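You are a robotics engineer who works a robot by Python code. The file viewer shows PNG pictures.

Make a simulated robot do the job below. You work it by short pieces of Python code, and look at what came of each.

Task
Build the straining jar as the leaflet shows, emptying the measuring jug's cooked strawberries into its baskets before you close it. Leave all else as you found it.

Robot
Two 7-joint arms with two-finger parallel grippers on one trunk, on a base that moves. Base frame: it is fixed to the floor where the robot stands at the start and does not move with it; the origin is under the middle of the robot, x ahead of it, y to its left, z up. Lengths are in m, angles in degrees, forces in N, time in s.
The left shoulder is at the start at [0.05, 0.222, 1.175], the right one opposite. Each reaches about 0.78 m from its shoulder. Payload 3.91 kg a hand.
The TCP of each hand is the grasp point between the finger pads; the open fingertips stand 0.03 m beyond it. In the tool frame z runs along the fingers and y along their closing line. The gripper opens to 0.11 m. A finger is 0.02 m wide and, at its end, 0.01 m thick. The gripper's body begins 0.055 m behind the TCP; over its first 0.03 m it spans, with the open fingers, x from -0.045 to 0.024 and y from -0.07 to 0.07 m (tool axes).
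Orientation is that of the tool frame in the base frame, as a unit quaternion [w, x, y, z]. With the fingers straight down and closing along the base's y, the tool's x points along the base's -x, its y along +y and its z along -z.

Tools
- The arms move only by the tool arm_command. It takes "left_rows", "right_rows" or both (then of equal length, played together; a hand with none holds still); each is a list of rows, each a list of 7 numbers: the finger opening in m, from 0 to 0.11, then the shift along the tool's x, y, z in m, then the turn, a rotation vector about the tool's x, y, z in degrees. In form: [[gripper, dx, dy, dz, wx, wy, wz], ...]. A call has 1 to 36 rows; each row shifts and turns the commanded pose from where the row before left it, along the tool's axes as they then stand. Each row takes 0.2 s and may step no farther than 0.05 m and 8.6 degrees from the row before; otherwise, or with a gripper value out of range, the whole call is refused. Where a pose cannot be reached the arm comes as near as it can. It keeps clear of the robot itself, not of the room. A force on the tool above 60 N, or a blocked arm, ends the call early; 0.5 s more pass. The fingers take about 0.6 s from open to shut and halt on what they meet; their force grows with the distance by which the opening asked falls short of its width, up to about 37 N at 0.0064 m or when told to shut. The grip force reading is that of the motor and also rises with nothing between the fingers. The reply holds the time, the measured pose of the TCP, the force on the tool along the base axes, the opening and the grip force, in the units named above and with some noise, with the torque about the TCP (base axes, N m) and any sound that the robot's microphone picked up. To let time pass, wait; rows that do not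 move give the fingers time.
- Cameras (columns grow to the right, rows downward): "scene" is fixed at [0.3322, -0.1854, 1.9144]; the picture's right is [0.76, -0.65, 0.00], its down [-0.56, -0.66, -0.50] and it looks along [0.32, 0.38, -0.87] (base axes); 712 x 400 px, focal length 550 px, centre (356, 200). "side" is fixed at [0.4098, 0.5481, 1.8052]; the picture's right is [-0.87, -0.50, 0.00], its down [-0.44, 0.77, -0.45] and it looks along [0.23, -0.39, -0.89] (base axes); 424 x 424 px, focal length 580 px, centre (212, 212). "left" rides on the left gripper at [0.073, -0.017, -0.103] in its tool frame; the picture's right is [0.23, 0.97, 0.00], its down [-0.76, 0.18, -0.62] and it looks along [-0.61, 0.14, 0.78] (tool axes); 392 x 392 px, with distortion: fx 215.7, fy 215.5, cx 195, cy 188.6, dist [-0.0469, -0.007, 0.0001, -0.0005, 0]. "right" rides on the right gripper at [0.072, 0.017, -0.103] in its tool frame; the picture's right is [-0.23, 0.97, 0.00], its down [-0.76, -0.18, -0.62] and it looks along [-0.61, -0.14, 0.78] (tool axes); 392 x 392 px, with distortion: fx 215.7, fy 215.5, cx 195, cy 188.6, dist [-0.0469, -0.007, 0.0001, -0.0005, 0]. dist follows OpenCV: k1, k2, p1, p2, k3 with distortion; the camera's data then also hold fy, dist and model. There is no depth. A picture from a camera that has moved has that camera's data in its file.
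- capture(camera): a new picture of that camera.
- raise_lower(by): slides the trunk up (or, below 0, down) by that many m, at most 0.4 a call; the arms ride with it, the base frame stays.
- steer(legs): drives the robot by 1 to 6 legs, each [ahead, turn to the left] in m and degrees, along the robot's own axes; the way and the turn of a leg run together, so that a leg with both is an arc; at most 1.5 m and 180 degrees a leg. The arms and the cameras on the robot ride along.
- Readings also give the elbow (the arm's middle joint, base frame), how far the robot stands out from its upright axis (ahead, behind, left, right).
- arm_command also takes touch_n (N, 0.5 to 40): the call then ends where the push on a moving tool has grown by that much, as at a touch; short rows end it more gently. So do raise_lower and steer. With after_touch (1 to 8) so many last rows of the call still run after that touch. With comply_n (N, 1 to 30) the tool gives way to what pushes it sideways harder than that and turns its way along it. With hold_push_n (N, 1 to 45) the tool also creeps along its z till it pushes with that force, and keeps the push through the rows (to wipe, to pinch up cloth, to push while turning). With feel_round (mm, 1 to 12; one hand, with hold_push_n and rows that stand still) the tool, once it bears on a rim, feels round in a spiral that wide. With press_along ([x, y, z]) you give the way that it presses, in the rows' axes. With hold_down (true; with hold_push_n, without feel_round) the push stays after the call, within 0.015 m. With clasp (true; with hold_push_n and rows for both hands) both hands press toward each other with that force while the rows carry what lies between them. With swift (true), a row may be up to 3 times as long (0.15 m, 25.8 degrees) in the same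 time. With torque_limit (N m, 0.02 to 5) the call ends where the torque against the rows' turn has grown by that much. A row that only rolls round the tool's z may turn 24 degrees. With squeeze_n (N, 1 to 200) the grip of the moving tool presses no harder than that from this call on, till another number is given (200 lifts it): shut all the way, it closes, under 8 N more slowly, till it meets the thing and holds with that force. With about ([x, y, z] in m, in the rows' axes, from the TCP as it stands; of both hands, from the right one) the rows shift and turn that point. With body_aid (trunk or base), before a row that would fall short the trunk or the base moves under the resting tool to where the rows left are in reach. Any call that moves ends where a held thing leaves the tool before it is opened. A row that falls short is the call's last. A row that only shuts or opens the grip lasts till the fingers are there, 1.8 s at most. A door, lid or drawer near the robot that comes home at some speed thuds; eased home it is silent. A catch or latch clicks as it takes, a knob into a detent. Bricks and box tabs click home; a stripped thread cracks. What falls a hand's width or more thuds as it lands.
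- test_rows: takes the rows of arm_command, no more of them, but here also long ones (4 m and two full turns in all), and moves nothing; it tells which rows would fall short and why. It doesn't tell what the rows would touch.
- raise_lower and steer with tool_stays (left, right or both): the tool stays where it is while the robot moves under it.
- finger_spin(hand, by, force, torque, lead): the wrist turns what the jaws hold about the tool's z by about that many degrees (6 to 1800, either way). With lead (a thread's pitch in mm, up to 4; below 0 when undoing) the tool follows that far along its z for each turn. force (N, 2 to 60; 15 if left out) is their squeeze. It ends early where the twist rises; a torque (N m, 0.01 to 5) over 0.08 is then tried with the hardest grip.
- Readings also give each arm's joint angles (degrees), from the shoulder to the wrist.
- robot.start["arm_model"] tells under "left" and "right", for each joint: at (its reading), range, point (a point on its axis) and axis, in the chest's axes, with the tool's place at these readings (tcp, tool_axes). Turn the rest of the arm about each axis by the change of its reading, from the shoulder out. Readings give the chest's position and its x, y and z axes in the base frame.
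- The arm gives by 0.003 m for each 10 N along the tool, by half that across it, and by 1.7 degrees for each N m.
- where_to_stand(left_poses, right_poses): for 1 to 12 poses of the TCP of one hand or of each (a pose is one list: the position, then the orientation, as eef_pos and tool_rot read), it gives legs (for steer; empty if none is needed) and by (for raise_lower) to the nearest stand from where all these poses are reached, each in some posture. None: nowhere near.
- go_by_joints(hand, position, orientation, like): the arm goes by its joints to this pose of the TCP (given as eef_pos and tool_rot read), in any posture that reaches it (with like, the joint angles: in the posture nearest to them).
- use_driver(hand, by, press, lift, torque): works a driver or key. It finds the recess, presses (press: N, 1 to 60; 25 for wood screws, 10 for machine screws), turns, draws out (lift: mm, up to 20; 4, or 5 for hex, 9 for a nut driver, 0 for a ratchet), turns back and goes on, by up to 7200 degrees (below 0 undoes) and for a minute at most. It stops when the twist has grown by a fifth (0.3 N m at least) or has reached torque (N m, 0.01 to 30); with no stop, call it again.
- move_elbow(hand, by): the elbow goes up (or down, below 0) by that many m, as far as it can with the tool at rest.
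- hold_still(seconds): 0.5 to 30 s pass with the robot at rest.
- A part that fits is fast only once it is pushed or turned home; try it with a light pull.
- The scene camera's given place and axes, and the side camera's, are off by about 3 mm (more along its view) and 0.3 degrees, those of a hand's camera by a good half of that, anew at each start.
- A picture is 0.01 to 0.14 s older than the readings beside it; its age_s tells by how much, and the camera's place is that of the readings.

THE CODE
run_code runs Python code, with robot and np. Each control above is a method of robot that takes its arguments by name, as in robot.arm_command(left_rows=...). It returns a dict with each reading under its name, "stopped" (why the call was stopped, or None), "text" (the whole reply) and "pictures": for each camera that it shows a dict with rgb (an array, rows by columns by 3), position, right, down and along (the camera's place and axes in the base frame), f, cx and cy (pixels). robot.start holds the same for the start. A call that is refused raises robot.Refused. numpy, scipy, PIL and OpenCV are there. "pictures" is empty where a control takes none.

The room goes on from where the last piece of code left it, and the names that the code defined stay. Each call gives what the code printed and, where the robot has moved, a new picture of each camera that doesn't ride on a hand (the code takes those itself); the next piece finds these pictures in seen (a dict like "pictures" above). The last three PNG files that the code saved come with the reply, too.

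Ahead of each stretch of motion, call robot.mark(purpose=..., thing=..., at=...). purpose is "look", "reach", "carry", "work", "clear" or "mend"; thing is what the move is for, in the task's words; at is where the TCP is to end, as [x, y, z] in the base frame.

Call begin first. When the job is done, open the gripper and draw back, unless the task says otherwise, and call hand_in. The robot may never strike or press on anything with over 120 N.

Request:
begin()

```text
The code runs in /workdir/runs/start0.
time_s: 0.0
left_eef_pos: [0.3751, 0.3174, 1.1673]
left_tool_rot: [0.0, -0.001, 1.0, 0.0]
left_ft_force: [0.3, 0.6, 0.2]
left_torque: [0.0, -0.02, 0.03]
left_gripper_width: 0.1099
left_grasp_force: 0.0
left_joint angles: [-19.8, 124.4, 36.4, 106.1, 124.2, -91.8, 33.5]
left_elbow: [0.125, 0.461, 1.3363]
right_eef_pos: [0.3679, -0.364, 1.1097]
right_tool_rot: [0.0, 0.0, 1.0, 0.0]
right_ft_force: [-0.9, -0.5, 0.3]
right_torque: [0.0, -0.03, 0.02]
right_gripper_width: 0.1101
right_grasp_force: 0.0
right_joint angles: [-13.7, 119.3, 20.0, 109.5, 118.2, -84.5, 26.8]
right_elbow: [0.1047, -0.4755, 1.3187]
trunk travel left (down, up): [-0.417, 0.066]
robot x, y, heading: [0.0004, 0.0001, -0.1]
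stands out: [0.422, 0.293, 0.535, 0.551]
chest position: [0.0005, -0.0001, 1.1758]
chest axes: [[1.0, 0.0, 0.0], [0.0, 1.0, 0.0], [0.0, 0.0, 1.0]]
at 0 s; pictures: scene, side
```

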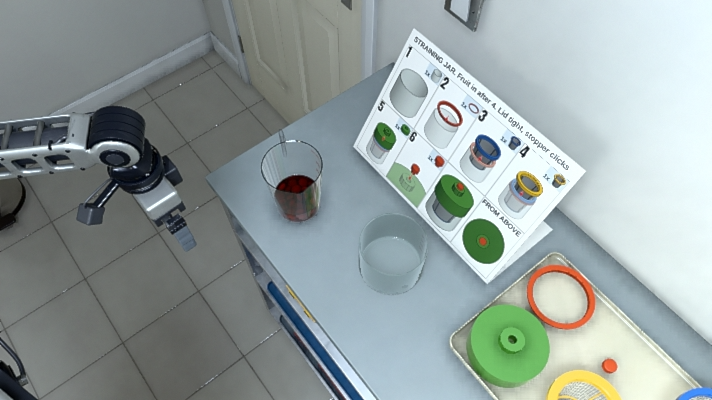

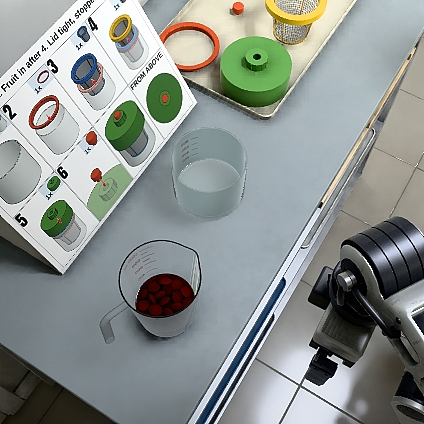

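```python
import numpy as np, cv2, json
from PIL import Image
S=robot.start
for k,v in S.items():
    if k not in('pictures','text'): print(k,v)
print(S['pictures'].keys())
for k,p in S['pictures'].items():
    print(k,{a:b for a,b in p.items() if a!='rgb'})
def save(p,name,box=None,s=3):
    im=Image.fromarray(np.asarray(p['rgb'] if isinstance(p,dict) else p).astype(np.uint8))
    if box: im=im.crop(box)
    im=im.resize((int(im.width*s),int(im.height*s)),Image.LANCZOS); im.save(name)
save(S['pictures']['scene'],'a.png',(340,20,600,290),5)
save(S['pictures']['side'],'b.png',(0,0,212,290),5)
```

```text
stopped None
time_s 0.0
left_eef_pos [0.3751, 0.3174, 1.1673]
left_tool_rot [0.0, -0.001, 1.0, 0.0]
left_ft_force [0.3, 0.6, 0.2]
left_torque [0.0, -0.02, 0.03]
left_gripper_width 0.1099
left_grasp_force 0.0
left_joint angles [-19.8, 124.4, 36.4, 106.1, 124.2, -91.8, 33.5]
left_elbow [0.125, 0.461, 1.3363]
right_eef_pos [0.3679, -0.364, 1.1097]
right_tool_rot [0.0, 0.0, 1.0, 0.0]
right_ft_force [-0.9, -0.5, 0.3]
right_torque [0.0, -0.03, 0.02]
right_gripper_width 0.1101
right_grasp_force 0.0
right_joint angles [-13.7, 119.3, 20.0, 109.5, 118.2, -84.5, 26.8]
right_elbow [0.1047, -0.4755, 1.3187]
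trunk travel left (down, up) [-0.417, 0.066]
robot x, y, heading [0.0004, 0.0001, -0.1]
stands out [0.422, 0.293, 0.535, 0.551]
chest position [0.0005, -0.0001, 1.1758]
chest axes [[1.0, 0.0, 0.0], [0.0, 1.0, 0.0], [0.0, 0.0, 1.0]]
arm_model {'left': {'at': [-19.85, 124.41, 36.36, 106.07, 124.22, -91.83, 33.47], 'range': [[-66.0, 170.0], [-23.0, 147.0], [-147.0, 147.0], [2.0, 144.0], [-164.0, 164.0], [-115.0, 115.0], [-172.0, 172.0]], 'point': [[0.05, 0.1578, 0.0], [0.05, 0.2222, 0.0], [0.0671, 0.2959, 0.0475], [0.1256, 0.4611, 0.1619], [0.2113, 0.4244, 0.1761], [0.3747, 0.3166, 0.1825], [0.3747, 0.3166, 0.1275]], 'axis': [[0.0, -1.0, 0.0], [0.9406, 0.0, -0.3395], [-0.1919, -0.825, -0.5315], [0.3321, 0.4551, -0.8262], [-0.8344, 0.5503, -0.0323], [-0.5506, -0.8348, -0.0004], [-0.0006, -0.0001, 1.0]], 'slides': [False, False, False, False, False, False, False], 'tcp': [0.3748, 0.3166, -0.0075], 'tool_axes': [[-1.0, -0.0012, -0.0006], [-0.0012, 1.0, 0.0001], [0.0006, 0.0001, -1.0]]}, 'right': {'at': [-13.74, 119.33, 20.0, 109.49, 118.21, -84.47, 26.85], 'range': [[-66.0, 170.0], [-23.0, 147.0], [-147.0, 147.0], [2.0, 144.0], [-164.0, 164.0], [-115.0, 115.0], [-172.0, 172.0]], 'point': [[0.05, -0.1578, 0.0], [0.05, -0.2222, 0.0], [0.0604, -0.3001, 0.0425], [0.1043, -0.4783, 0.1429], [0.1949, -0.4523, 0.1435], [0.3689, -0.3644, 0.1247], [0.3689, -0.3644, 0.0697]], 'axis': [[0.0, -1.0, 0.0], [-0.9714, 0.0, 0.2375], [0.1163, -0.8718, 0.4758], [-0.1377, 0.4603, 0.877], [0.8884, 0.4488, -0.0961], [0.4509, -0.8926, 0.0002], [0.0004, -0.0001, -1.0]], 'slides': [False, False, False, False, False, False, False], 'tcp': [0.369, -0.3644, -0.0653], 'tool_axes': [[-1.0, 0.0008, -0.0004], [0.0008, 1.0, -0.0001], [0.0004, -0.0001, -1.0]]}}
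dict_keys(['scene', 'right', 'left', 'side'])
scene {'position': array([ 0.3322, -0.1854,  1.9144]), 'right': array([ 0.7618, -0.6479,  0.    ]), 'down': array([-0.5618, -0.6605, -0.4981]), 'along': array([ 0.3227,  0.3794, -0.8671]), 'f': 549.5, 'cx': 356.0, 'cy': 200.0, 'age_s': 0.101}
right {'position': array([ 0.2965, -0.347 ,  1.2125]), 'right': array([0.2274, 0.9738, 0.0019]), 'down': array([ 0.7615, -0.179 ,  0.6229]), 'along': array([ 0.6069, -0.1402, -0.7823]), 'f': 215.7, 'cx': 195.0, 'cy': 188.6, 'fy': 215.5, 'dist': array([-0.0469, -0.007 ,  0.0001, -0.0005,  0.    ]), 'model': 'radial', 'age_s': 0.104}
left {'position': array([0.303 , 0.3003, 1.2704]), 'right': array([-2.278e-01,  9.737e-01,  6.000e-04]), 'down': array([0.7615, 0.1778, 0.6232]), 'along': array([ 0.6068,  0.1425, -0.782 ]), 'f': 215.7, 'cx': 195.0, 'cy': 188.6, 'fy': 215.5, 'dist': array([-0.0469, -0.007 ,  0.0001, -0.0005,  0.    ]), 'model': 'radial', 'age_s': 0.089}
side {'position': array([0.4098, 0.5481, 1.8052]), 'right': array([-0.8674, -0.4976,  0.    ]), 'down': array([-0.4432,  0.7726, -0.4546]), 'along': array([ 0.2262, -0.3943, -0.8907]), 'f': 580.1, 'cx': 212.0, 'cy': 212.0, 'age_s': 0.107}
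at 0 s; pictures: a.png, b.png
```

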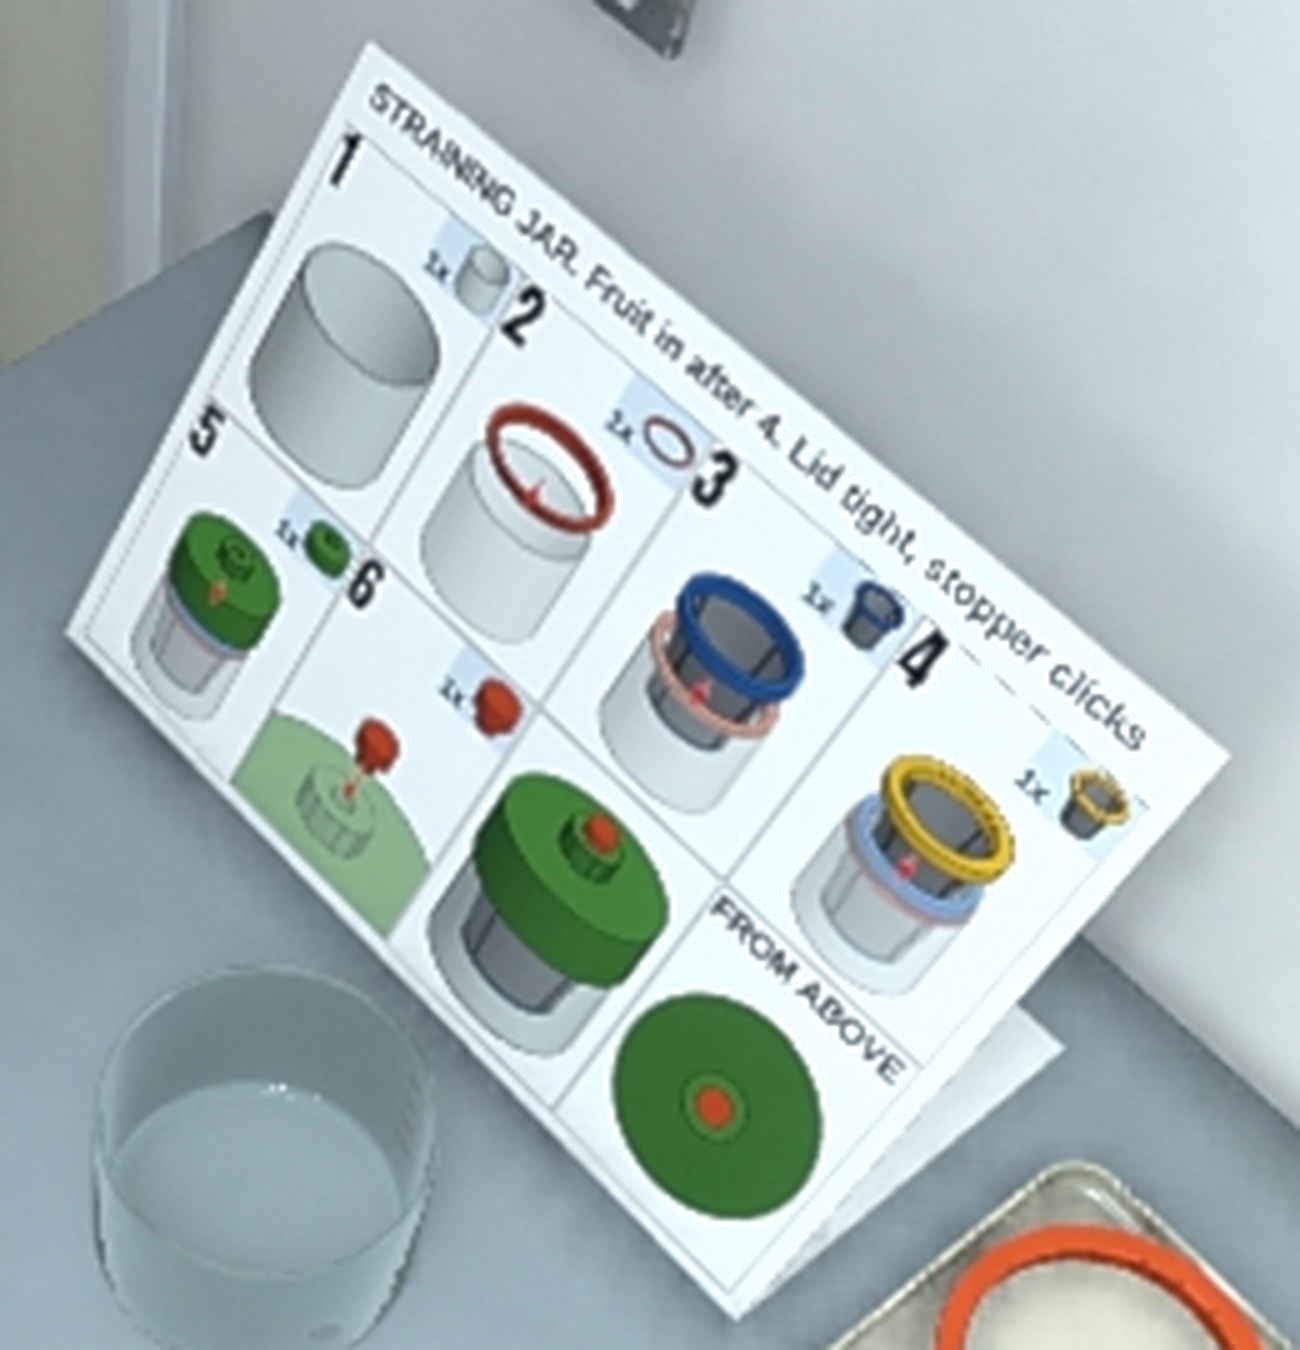

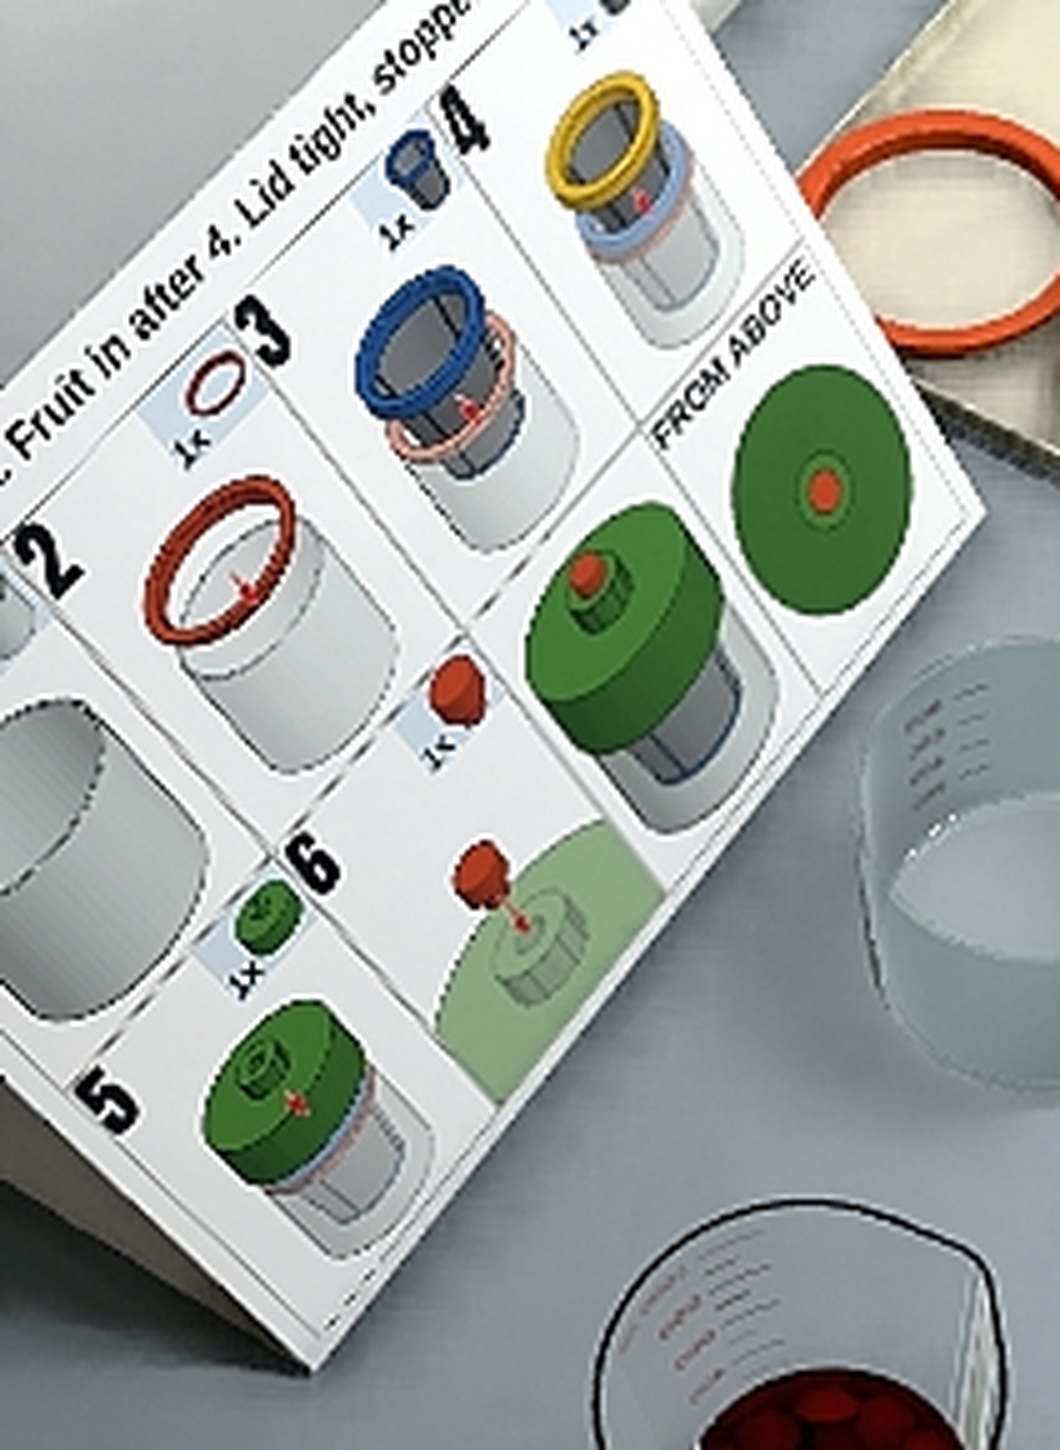

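```python
save(S['pictures']['left'],'a.png',None,3)
save(S['pictures']['right'],'b.png',None,3)
save(S['pictures']['scene'],'c.png',(430,230,712,400),5)
```

```text
at 0 s; pictures: a.png, b.png, c.png
```

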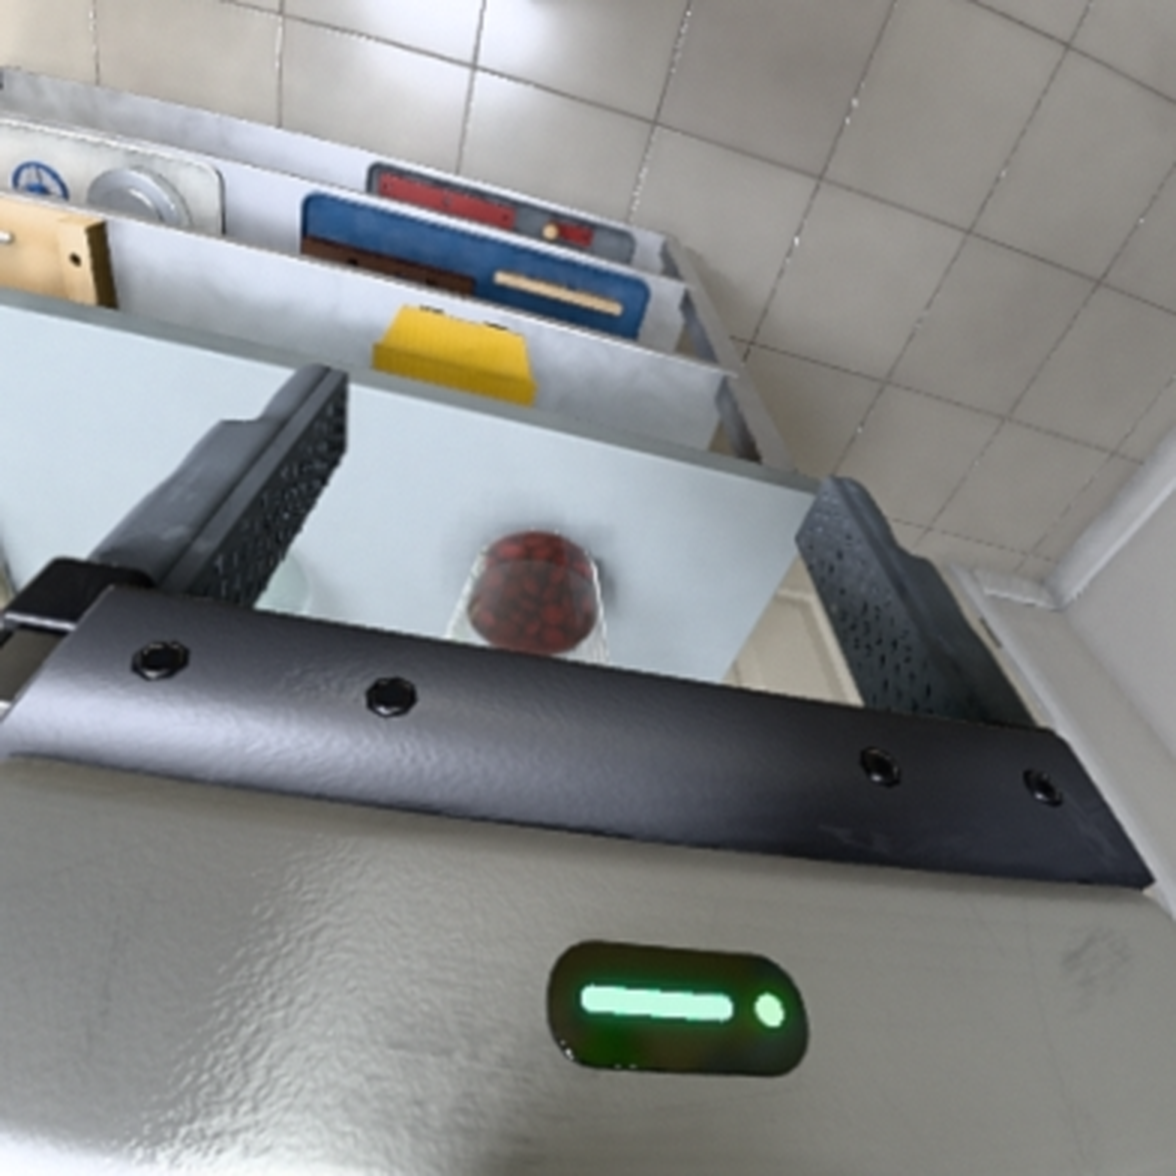

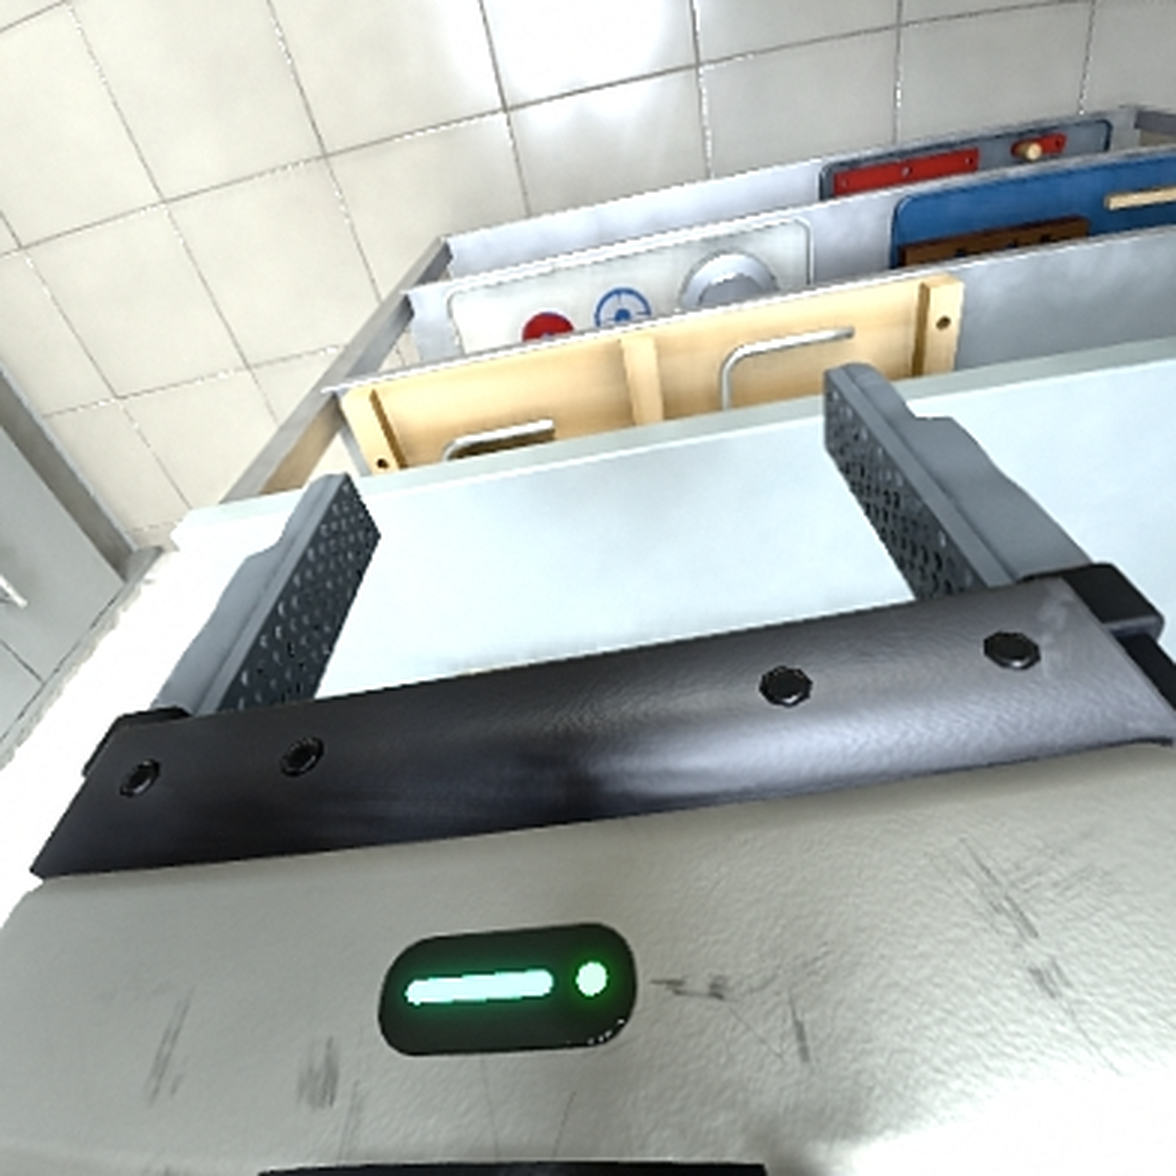

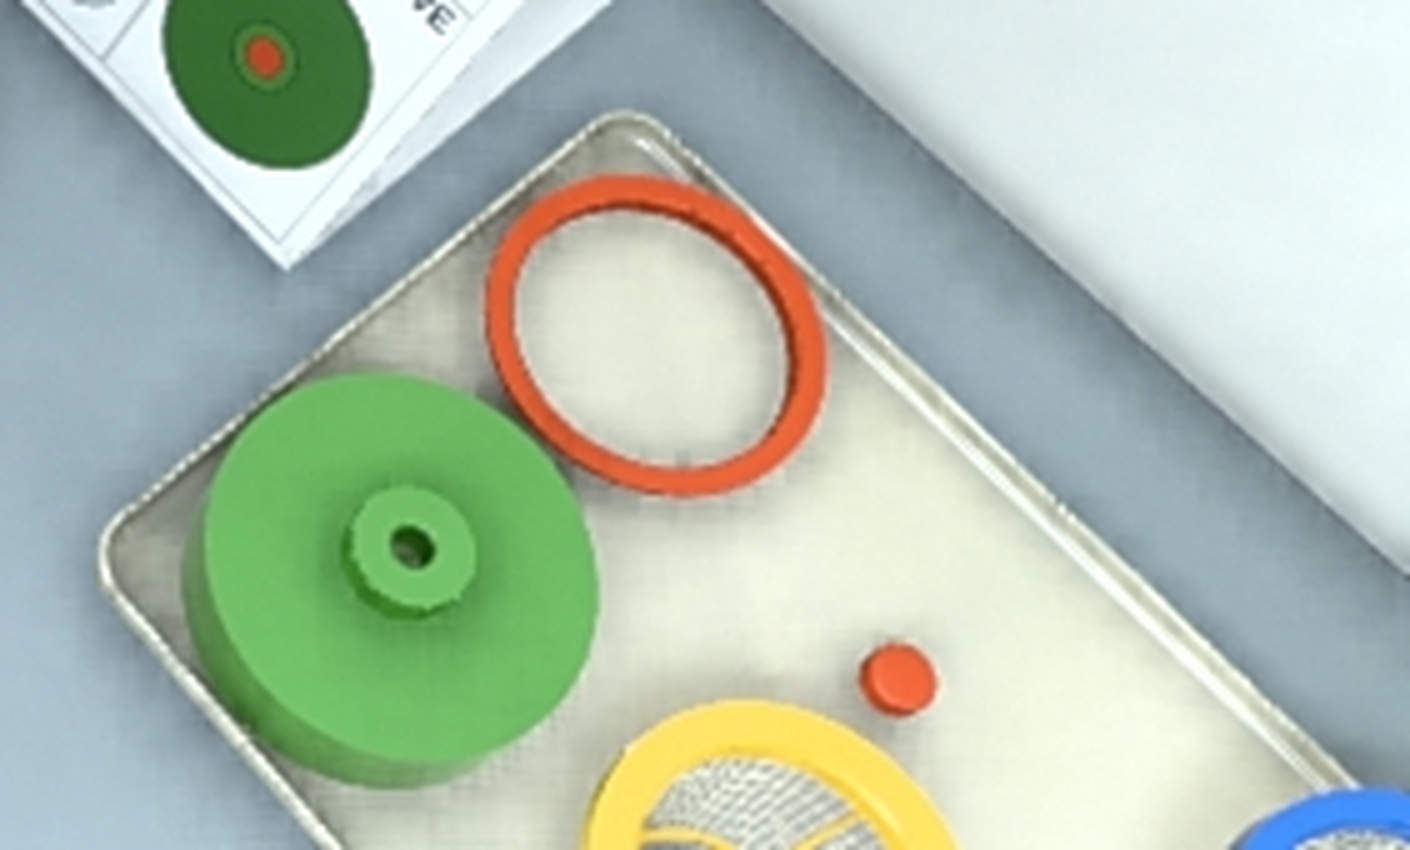

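```python
save(S['pictures']['side'],'a.png',(140,0,380,130),6)
save(S['pictures']['side'],'b.png',(80,110,280,360),5)
save(S['pictures']['scene'],'c.png',(240,110,450,310),6)
```

```text
at 0 s; pictures: a.png, b.png, c.png
```

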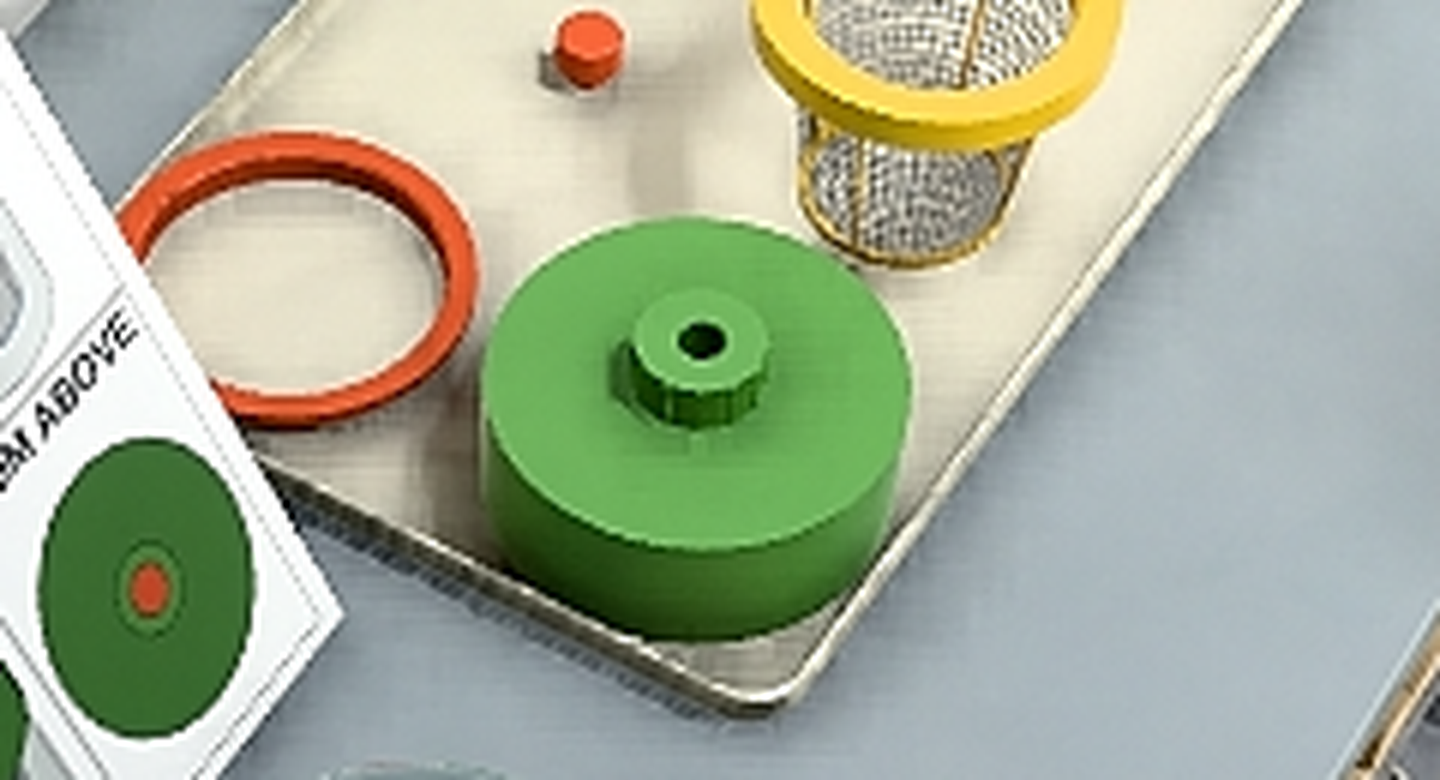

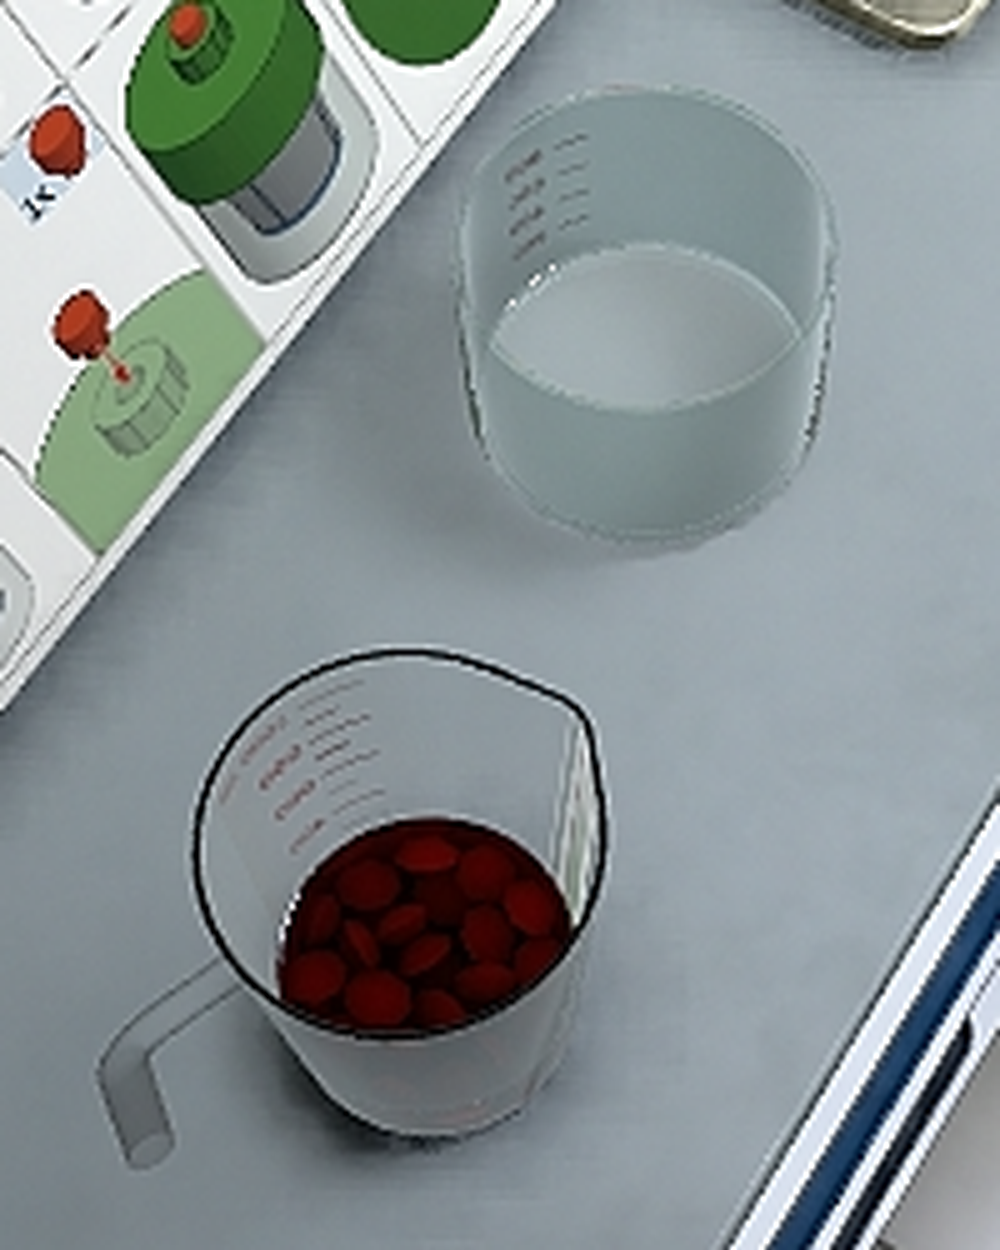

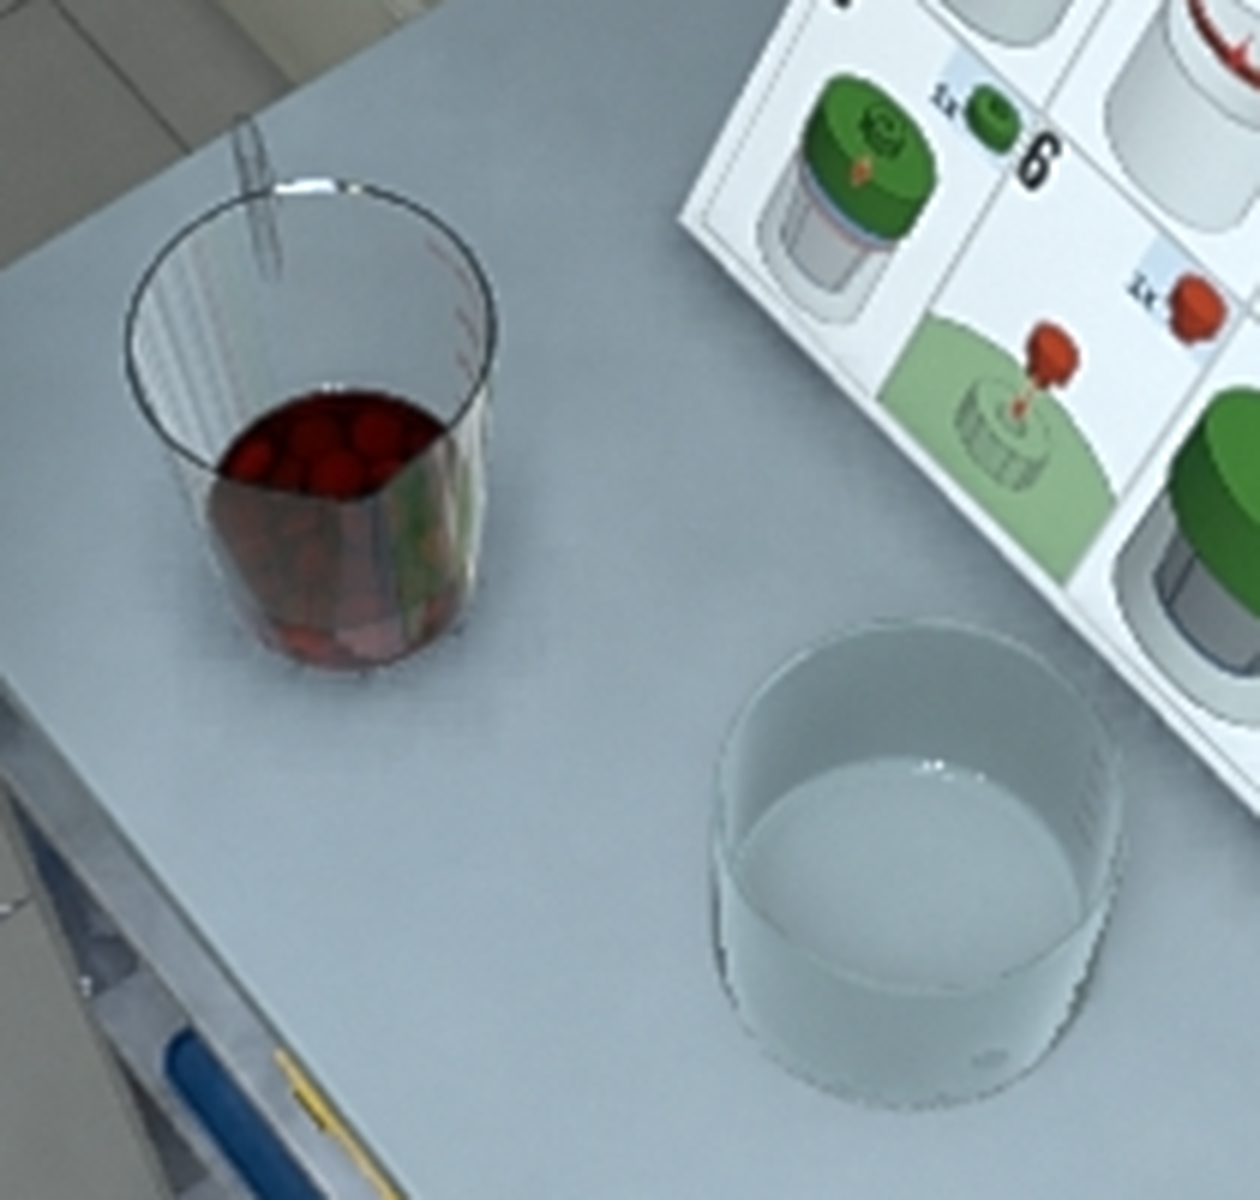

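```python
from scipy.optimize import least_squares
from scipy.spatial.transform import Rotation as Rot
def proj(c,P):
    P=np.atleast_2d(np.asarray(P,float))-c['position']
    z=P@c['along']; x=P@c['right']/z; y=P@c['down']/z
    if 'dist' in c:
        k1,k2,p1,p2,k3=c['dist']; r2=x*x+y*y
        d=1+k1*r2+k2*r2**2+k3*r2**3
        x,y=x*d+2*p1*x*y+p2*(r2+2*x*x), y*d+p1*(r2+2*y*y)+2*p2*x*y
    return np.stack([c['cx']+c['f']*x,c['cy']+c.get('fy',c['f'])*y],1)
def ray(c,uv):
    x=(uv[0]-c['cx'])/c['f']; y=(uv[1]-c['cy'])/c.get('fy',c['f'])
    if 'dist' in c:
        x,y=cv2.undistortPoints(np.array([[[x,y]]],float),np.eye(3),np.array(c['dist']))[0,0]
    d=c['along']+x*c['right']+y*c['down']; return d/np.linalg.norm(d)
def onz(c,uv,z):
    d=ray(c,uv); return c['position']+d*(z-c['position'][2])/d[2]
def tri(*obs):
    A=np.zeros((3,3));b=np.zeros(3)
    for c,uv in obs:
        d=ray(c,uv);M=np.eye(3)-np.outer(d,d);A+=M;b+=M@c['position']
    P=np.linalg.solve(A,b)
    return P.round(4),[ (proj(c,P)[0]-uv).round(1) for c,uv in obs]
sc=S['pictures']['scene'];sd=S['pictures']['side']
def cr(o,s): return lambda x,y:np.array([o[0]+x/s,o[1]+y/s])
A=cr((430,230),5);B=cr((140,0),6)
print('lid hole',tri((sc,A(412,546)),(sd,B(702,340))))
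print('stopper top',tri((sc,A(903,676)),(sd,B(590,36))))
print('leaflet corner',tri((sc,A(287,270)),(sd,B(345,614))))
print('tray corner',tri((sc,A(100,555)),(sd,B(765,705))))
C=cr((240,110),6);D=cr((80,110),5)
print('leaflet corner2',tri((sc,C(678,218)),(sd,np.array([315/5,1374/5]))))
print('spout',tri((sc,C(365,499)),(sd,D(580,705))))
print('handle end',tri((sc,C(270,275)),(sd,D(150,1150))))
def circ(c0,r,n=120):
    t=np.linspace(0,2*np.pi,n,endpoint=False)
    return np.array(c0)+r*np.stack([np.cos(t),np.sin(t),0*t],1)
def fitc(obs,x0,fixz=None,fixr=None):
    def un(x):
        return x[0],x[1],(x[2] if fixz is None else fixz),(x[3] if fixr is None else fixr)
    def f(x):
        cx,cy,z,r=un(x)
        return np.array([np.linalg.norm(onz(c,uv,z)[:2]-[cx,cy])-r for c,uv in obs])*1000
    r=least_squares(f,x0,loss='soft_l1')
    return np.round(un(r.x),4),np.round(np.sqrt(np.mean(r.fun**2)),2)
o=[(sc,C(*p)) for p in [(915,620),(800,655),(735,730),(720,810),(760,915),(850,975),(940,992),(1040,955),(1105,880),(1120,800),(1090,705),(1010,640)]]+[(sd,D(*p)) for p in [(640,86),(540,115),(475,185),(460,250),(495,345),(560,392),(650,412),(740,390),(805,335),(836,250),(805,165),(730,104)]]
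print('jar rim',fitc(o,[.6,.1,.95,.06]))
o=[(sc,C(*p)) for p in [(310,184),(200,220),(140,295),(130,360),(165,435),(220,475),(460,420),(494,330),(470,255),(410,205)]]+[(sd,D(*p)) for p in [(410,652),(300,682),(225,760),(197,860),(230,965),(300,1020),(390,1037),(490,1015),(570,945),(604,850)]]
print('jug rim',fitc(o,[.6,.3,.95,.06]))
o=[(sc,A(*p)) for p in [(370,374),(260,415),(205,520),(225,630),(300,720),(430,763),(540,715),(598,590),(560,480),(480,405)]]+[(sd,B(*p)) for p in [(700,215),(570,248),(495,325),(482,385),(520,475),(600,530),(700,549),(810,520),(890,450),(912,385),(880,295),(800,237)]]
print('lid top',fitc(o,[.6,-.1,.95,.06]))
o=[(sc,A(*p)) for p in [(630,174),(530,210),(485,310),(520,405),(600,475),(690,496),(790,450),(827,360),(790,265),(720,198)]]+[(sd,B(*p)) for p in [(295,131),(190,155),(125,210),(290,428),(400,393),(465,330),(480,275),(450,200),(380,148)]]
print('ring outer',fitc(o,[.6,-.1,.95,.06]))
o=[(sc,A(*p)) for p in [(750,700),(660,722),(605,780),(584,840),(850,725),(920,785),(955,840)]]+[(sd,B(*p)) for p in [(752,5),(790,70),(860,112),(950,127),(1040,105),(1100,60),(1123,5)]]
print('yellow',fitc(o,[.6,-.3,.95,.05]))
```

```text
lid hole (array([ 0.7161, -0.1587,  0.9555]), [array([ 0.2, -0.1]), array([0.2, 0.1])])
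stopper top (array([ 0.8341, -0.3037,  0.9067]), [array([-0.1,  0.1]), array([-0.1, -0.1])])
leaflet corner (array([ 0.7866, -0.0514,  0.8913]), [array([-0.,  0.]), array([-0., -0.])])
tray corner (array([ 0.649 , -0.084 ,  0.8958]), [array([ 0.3, -0.2]), array([0.3, 0.2])])
leaflet corner2 (array([0.7972, 0.3713, 0.8962]), [array([ 0.1, -0.1]), array([0.2, 0.2])])
spout (array([0.5914, 0.275 , 1.039 ]), [array([ 0.7, -0.5]), array([0.9, 0.7])])
handle end (array([0.6549, 0.4282, 0.9318]), [array([ 0.9, -0.7]), array([1.3, 1. ])])
jar rim (array([0.6695, 0.1037, 0.9899, 0.0626]), np.float64(0.68))
jug rim (array([0.6149, 0.3349, 1.0387, 0.0577]), np.float64(0.86))
lid top (array([0.4752, 0.185 , 1.8212, 0.3827]), np.float64(3.13))
ring outer (array([0.1992, 0.2194, 1.8872, 0.4303]), np.float64(2.46))
yellow (array([0.6779, 0.1793, 1.8347, 0.4858]), np.float64(1.14))
at 0 s; pictures: none, as the robot has not moved
```

```python
def fitc(obs,x0,fixz=None,fixr=None):
    def un(x):
        return x[0],x[1],(x[2] if fixz is None else fixz),(x[3] if fixr is None else fixr)
    def f(x):
        cx,cy,z,r=un(x); out=[]
        for c,uv in obs:
            p=onz(c,uv,z); d=p[:2]-[cx,cy]; d/=np.linalg.norm(d)
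            q=np.array([cx+r*d[0],cy+r*d[1],z]); q2=q+1e-4*np.array([-d[1],d[0],0])
            a,b=proj(c,[q,q2]); t=(b-a)/np.linalg.norm(b-a)
            e=uv-a; out.append(t[0]*e[1]-t[1]*e[0])
        return np.array(out)
    r=least_squares(f,x0,loss='soft_l1',x_scale=0.01)
    return np.round(un(r.x),4),np.round(np.sqrt(np.mean(r.fun**2)),2)
o=[(sc,C(*p)) for p in [(915,620),(800,655),(735,730),(720,810),(760,915),(850,975),(940,992),(1040,955),(1105,880),(1120,800),(1090,705),(1010,640)]]+[(sd,D(*p)) for p in [(640,86),(540,115),(475,185),(460,250),(495,345),(560,392),(650,412),(740,390),(805,335),(836,250),(805,165),(730,104)]]
print('jar rim',fitc(o,[.67,.1,.99,.06]))
o=[(sc,C(*p)) for p in [(310,184),(200,220),(140,295),(130,360),(165,435),(220,475),(460,420),(494,330),(470,255),(410,205)]]+[(sd,D(*p)) for p in [(410,652),(300,682),(225,760),(197,860),(230,965),(300,1020),(390,1037),(490,1015),(570,945),(604,850)]]
print('jug rim',fitc(o,[.6,.33,1.03,.06]))
o=[(sc,A(*p)) for p in [(370,374),(260,415),(205,520),(225,630),(300,720),(430,763),(540,715),(598,590),(560,480),(480,405)]]+[(sd,B(*p)) for p in [(700,215),(570,248),(495,325),(482,385),(520,475),(600,530),(700,549),(810,520),(890,450),(912,385),(880,295),(800,237)]]
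print('lid top',fitc(o,[.716,-.158,.935,.07]))
o=[(sc,A(*p)) for p in [(630,174),(530,210),(485,310),(520,405),(600,475),(690,496),(790,450),(827,360),(790,265),(720,198)]]+[(sd,B(*p)) for p in [(295,131),(190,155),(125,210),(290,428),(400,393),(465,330),(480,275),(450,200),(380,148)]]
print('ring outer',fitc(o,[.86,-.16,.89,.06]))
o=[(sc,A(*p)) for p in [(750,700),(660,722),(605,780),(584,840),(850,725),(920,785),(955,840)]]+[(sd,B(*p)) for p in [(752,5),(790,70),(860,112),(950,127),(1040,105),(1100,60),(1123,5)]]
print('yellow',fitc(o,[.71,-.31,.96,.06]))
def avg(cam,n=8):
    ps=[robot.capture(camera=cam)['pictures'][cam] for i in range(n)]
    p=dict(ps[-1]); p['rgb']=np.mean([np.asarray(q['rgb'],float) for q in ps],0); return p
sc0=avg('scene');sd0=avg('side')
def enh(p,box,s,name,lo=None,hi=None):
    a=np.asarray(p['rgb'],float)[box[1]:box[3],box[0]:box[2]]
    a=cv2.resize(a,None,fx=s,fy=s,interpolation=cv2.INTER_CUBIC)
    lo=np.percentile(a,1) if lo is None else lo; hi=np.percentile(a,99) if hi is None else hi
    Image.fromarray(np.clip((a-lo)/(hi-lo)*255,0,255).astype(np.uint8)).save(name)
enh(sd0,(90,230,210,355),9,'a.png'); enh(sc0,(250,120,335,230),10,'b.png'); enh(sc0,(530,340,712,400),7,'c.png')
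```

```text
jar rim (array([0.6695, 0.1037, 0.99  , 0.0626]), np.float64(0.36))
jug rim (array([0.6154, 0.335 , 1.0386, 0.0575]), np.float64(0.51))
lid top (array([ 0.716 , -0.1587,  0.9378,  0.0692]), np.float64(0.61))
ring outer (array([ 0.8733, -0.1615,  0.8991,  0.065 ]), np.float64(0.38))
yellow (array([ 0.7126, -0.3121,  0.9778,  0.0617]), np.float64(0.38))
at 0 s; pictures: a.png, b.png, c.png
```

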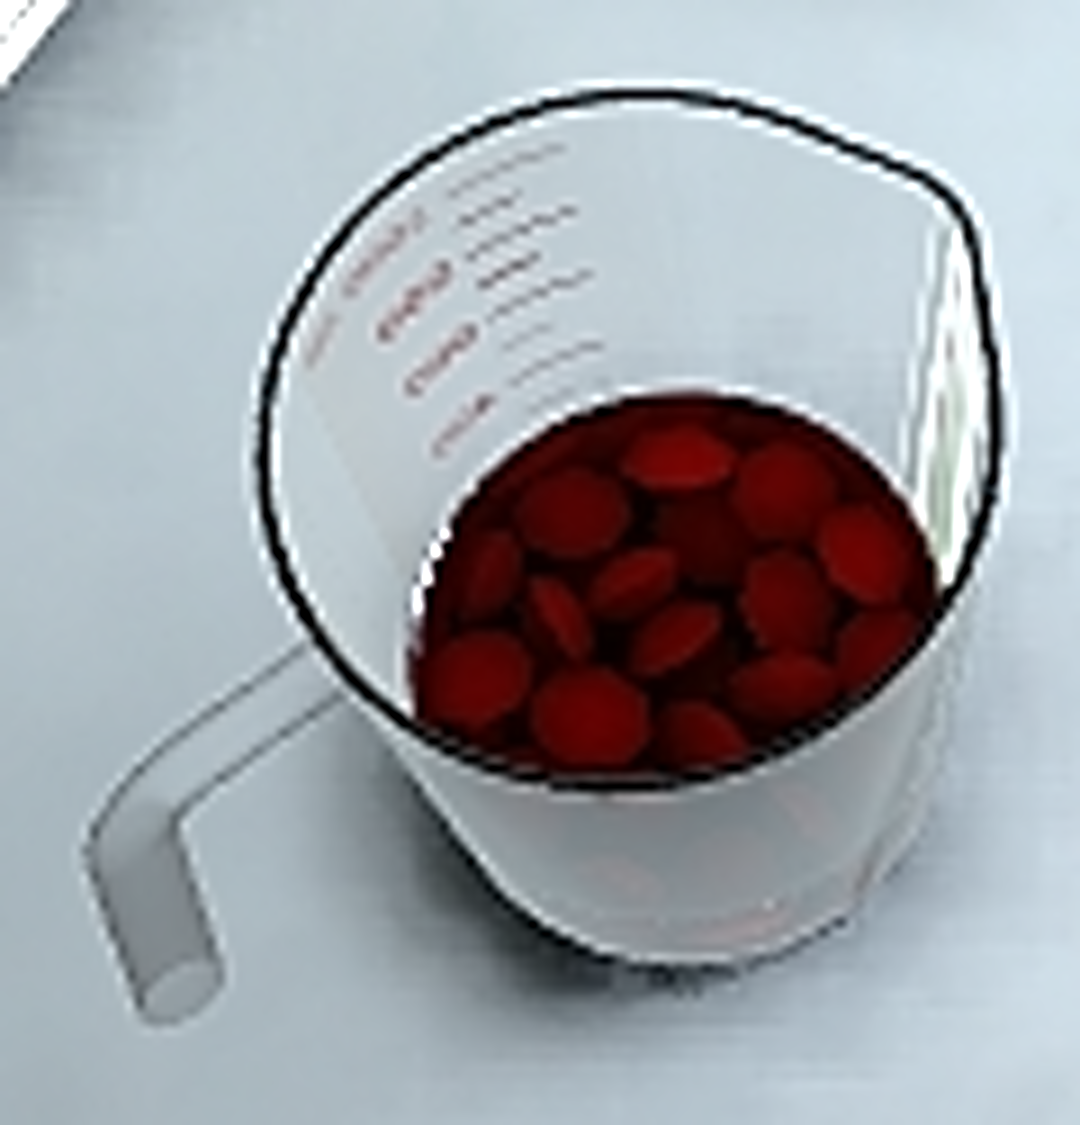

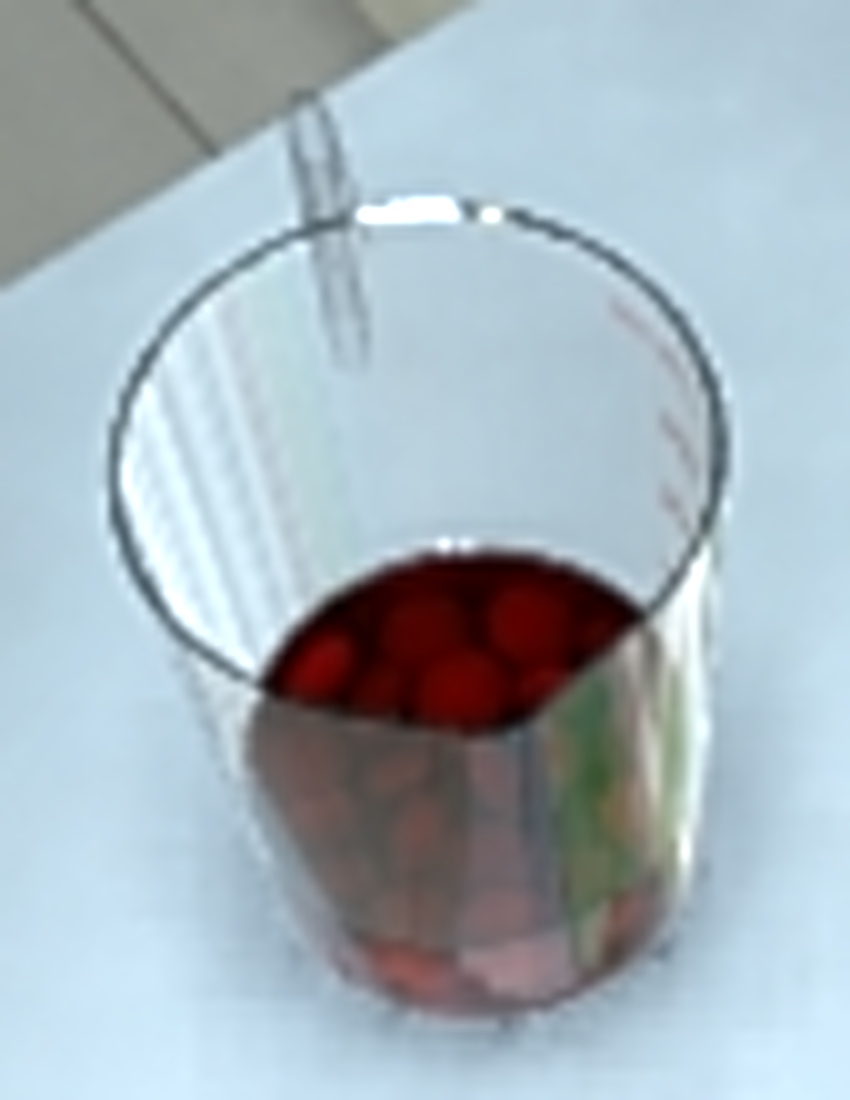

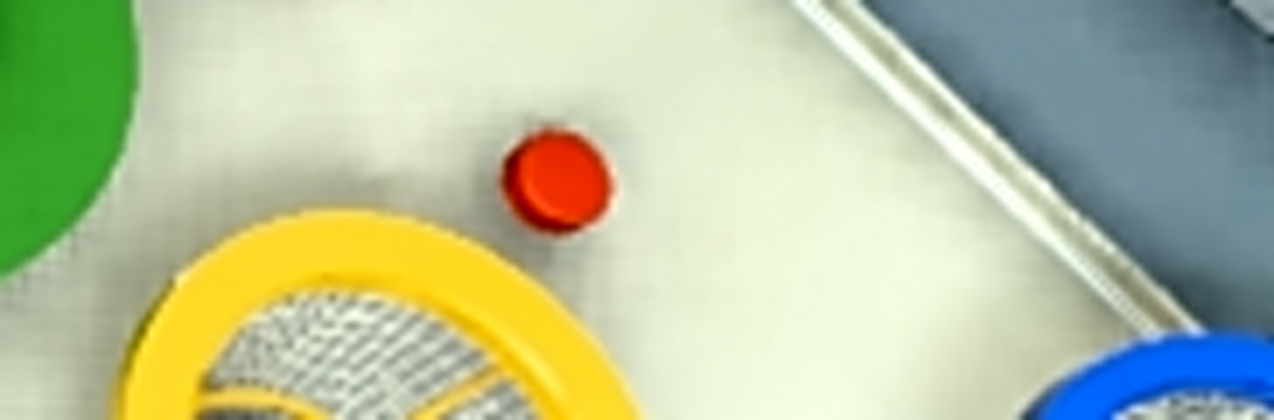

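```python
E=cr((340,20),5)
src=np.float32([E(370,40),E(1232,756),E(737,1320),E(66,633)])-0.5
W,H=1600,1000
M=cv2.getPerspectiveTransform(src,np.float32([[0,0],[W,0],[W,H],[0,H]]))
Image.fromarray(np.clip(cv2.warpPerspective(sc0['rgb'],M,(W,H),flags=cv2.INTER_LANCZOS4),0,255).astype(np.uint8)).save('a.png')
# leaflet plane
P4=tri((sc,E(714,1107)),(sd,np.array([824/5,490/5])))[0]; P5=tri((sc,E(908,865)),(sd,np.array([643/5,203/5])))[0]; P6=tri((sc,E(533,497)),(sd,np.array([247/5,591/5])))[0]
print(P4,P5,P6)
pts=np.array([P4,P5,P6,[0.7866,-0.0514,0.8913],[0.7972,0.3713,0.8962]]);m=pts.mean(0);n=np.linalg.svd(pts-m)[2][2]
def onpl(c,uv):
    d=ray(c,uv);return c['position']+d*((m-c['position'])@n)/(d@n)
cs=np.array([onpl(sc,u+0.5) for u in src]);print(cs.round(3),n)
M=cv2.getPerspectiveTransform(np.float32(proj(sd,cs)-0.5),np.float32([[0,0],[W,0],[W,H],[0,H]]))
Image.fromarray(np.clip(cv2.warpPerspective(sd0['rgb'],M,(W,H),flags=cv2.INTER_LANCZOS4),0,255).astype(np.uint8)).save('b.png')
for z in (0.885,0.89):
  print('table corner',onz(sc,(207,178),z),'edge',onz(sc,(377,399),z),'back',onz(sc,(394,63),z),onz(sc,(711,345),z), onz(sd,(186,423),z),onz(sd,(421,32),z))
F=cr((530,340),7)
for z in (0.975,0.985):
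  print('blue',fitc([(sc,F(*p)) for p in [(1030,415),(1070,375),(1130,345),(1210,333),(1270,340)]],[.85,-.45,.98,.063],fixz=z,fixr=0.064))
```

```text
[0.8201 0.0071 0.9476] [0.8854 0.0054 1.0609] [0.8958 0.207  1.0711]
[[ 0.948  0.366  1.157]
 [ 0.939 -0.057  1.155]
 [ 0.787 -0.051  0.892]
 [ 0.797  0.371  0.895]] [-0.86524827  0.01656546  0.50106988]
table corner [0.50064761 0.52122462 0.885     ] edge [ 0.47799743 -0.07195205  0.885     ] back [1.04641654 0.50639932 0.885     ] [ 1.01941287 -0.40545853  0.885     ] [0.50030928 0.46882418 0.885     ] [ 0.47266362 -0.45025153  0.885     ]
table corner [0.49982943 0.5177924  0.89      ] edge [ 0.47728927 -0.07250309  0.89      ] back [1.04294744 0.50303912 0.89      ] [ 1.01607494 -0.40438966  0.89      ] [0.49981749 0.46925494 0.89      ] [ 0.47232205 -0.44482688  0.89      ]
blue (array([ 0.8431, -0.4635,  0.975 ,  0.064 ]), np.float64(0.18))
blue (array([ 0.8373, -0.4612,  0.985 ,  0.064 ]), np.float64(0.15))
at 0 s; pictures: a.png, b.png
```

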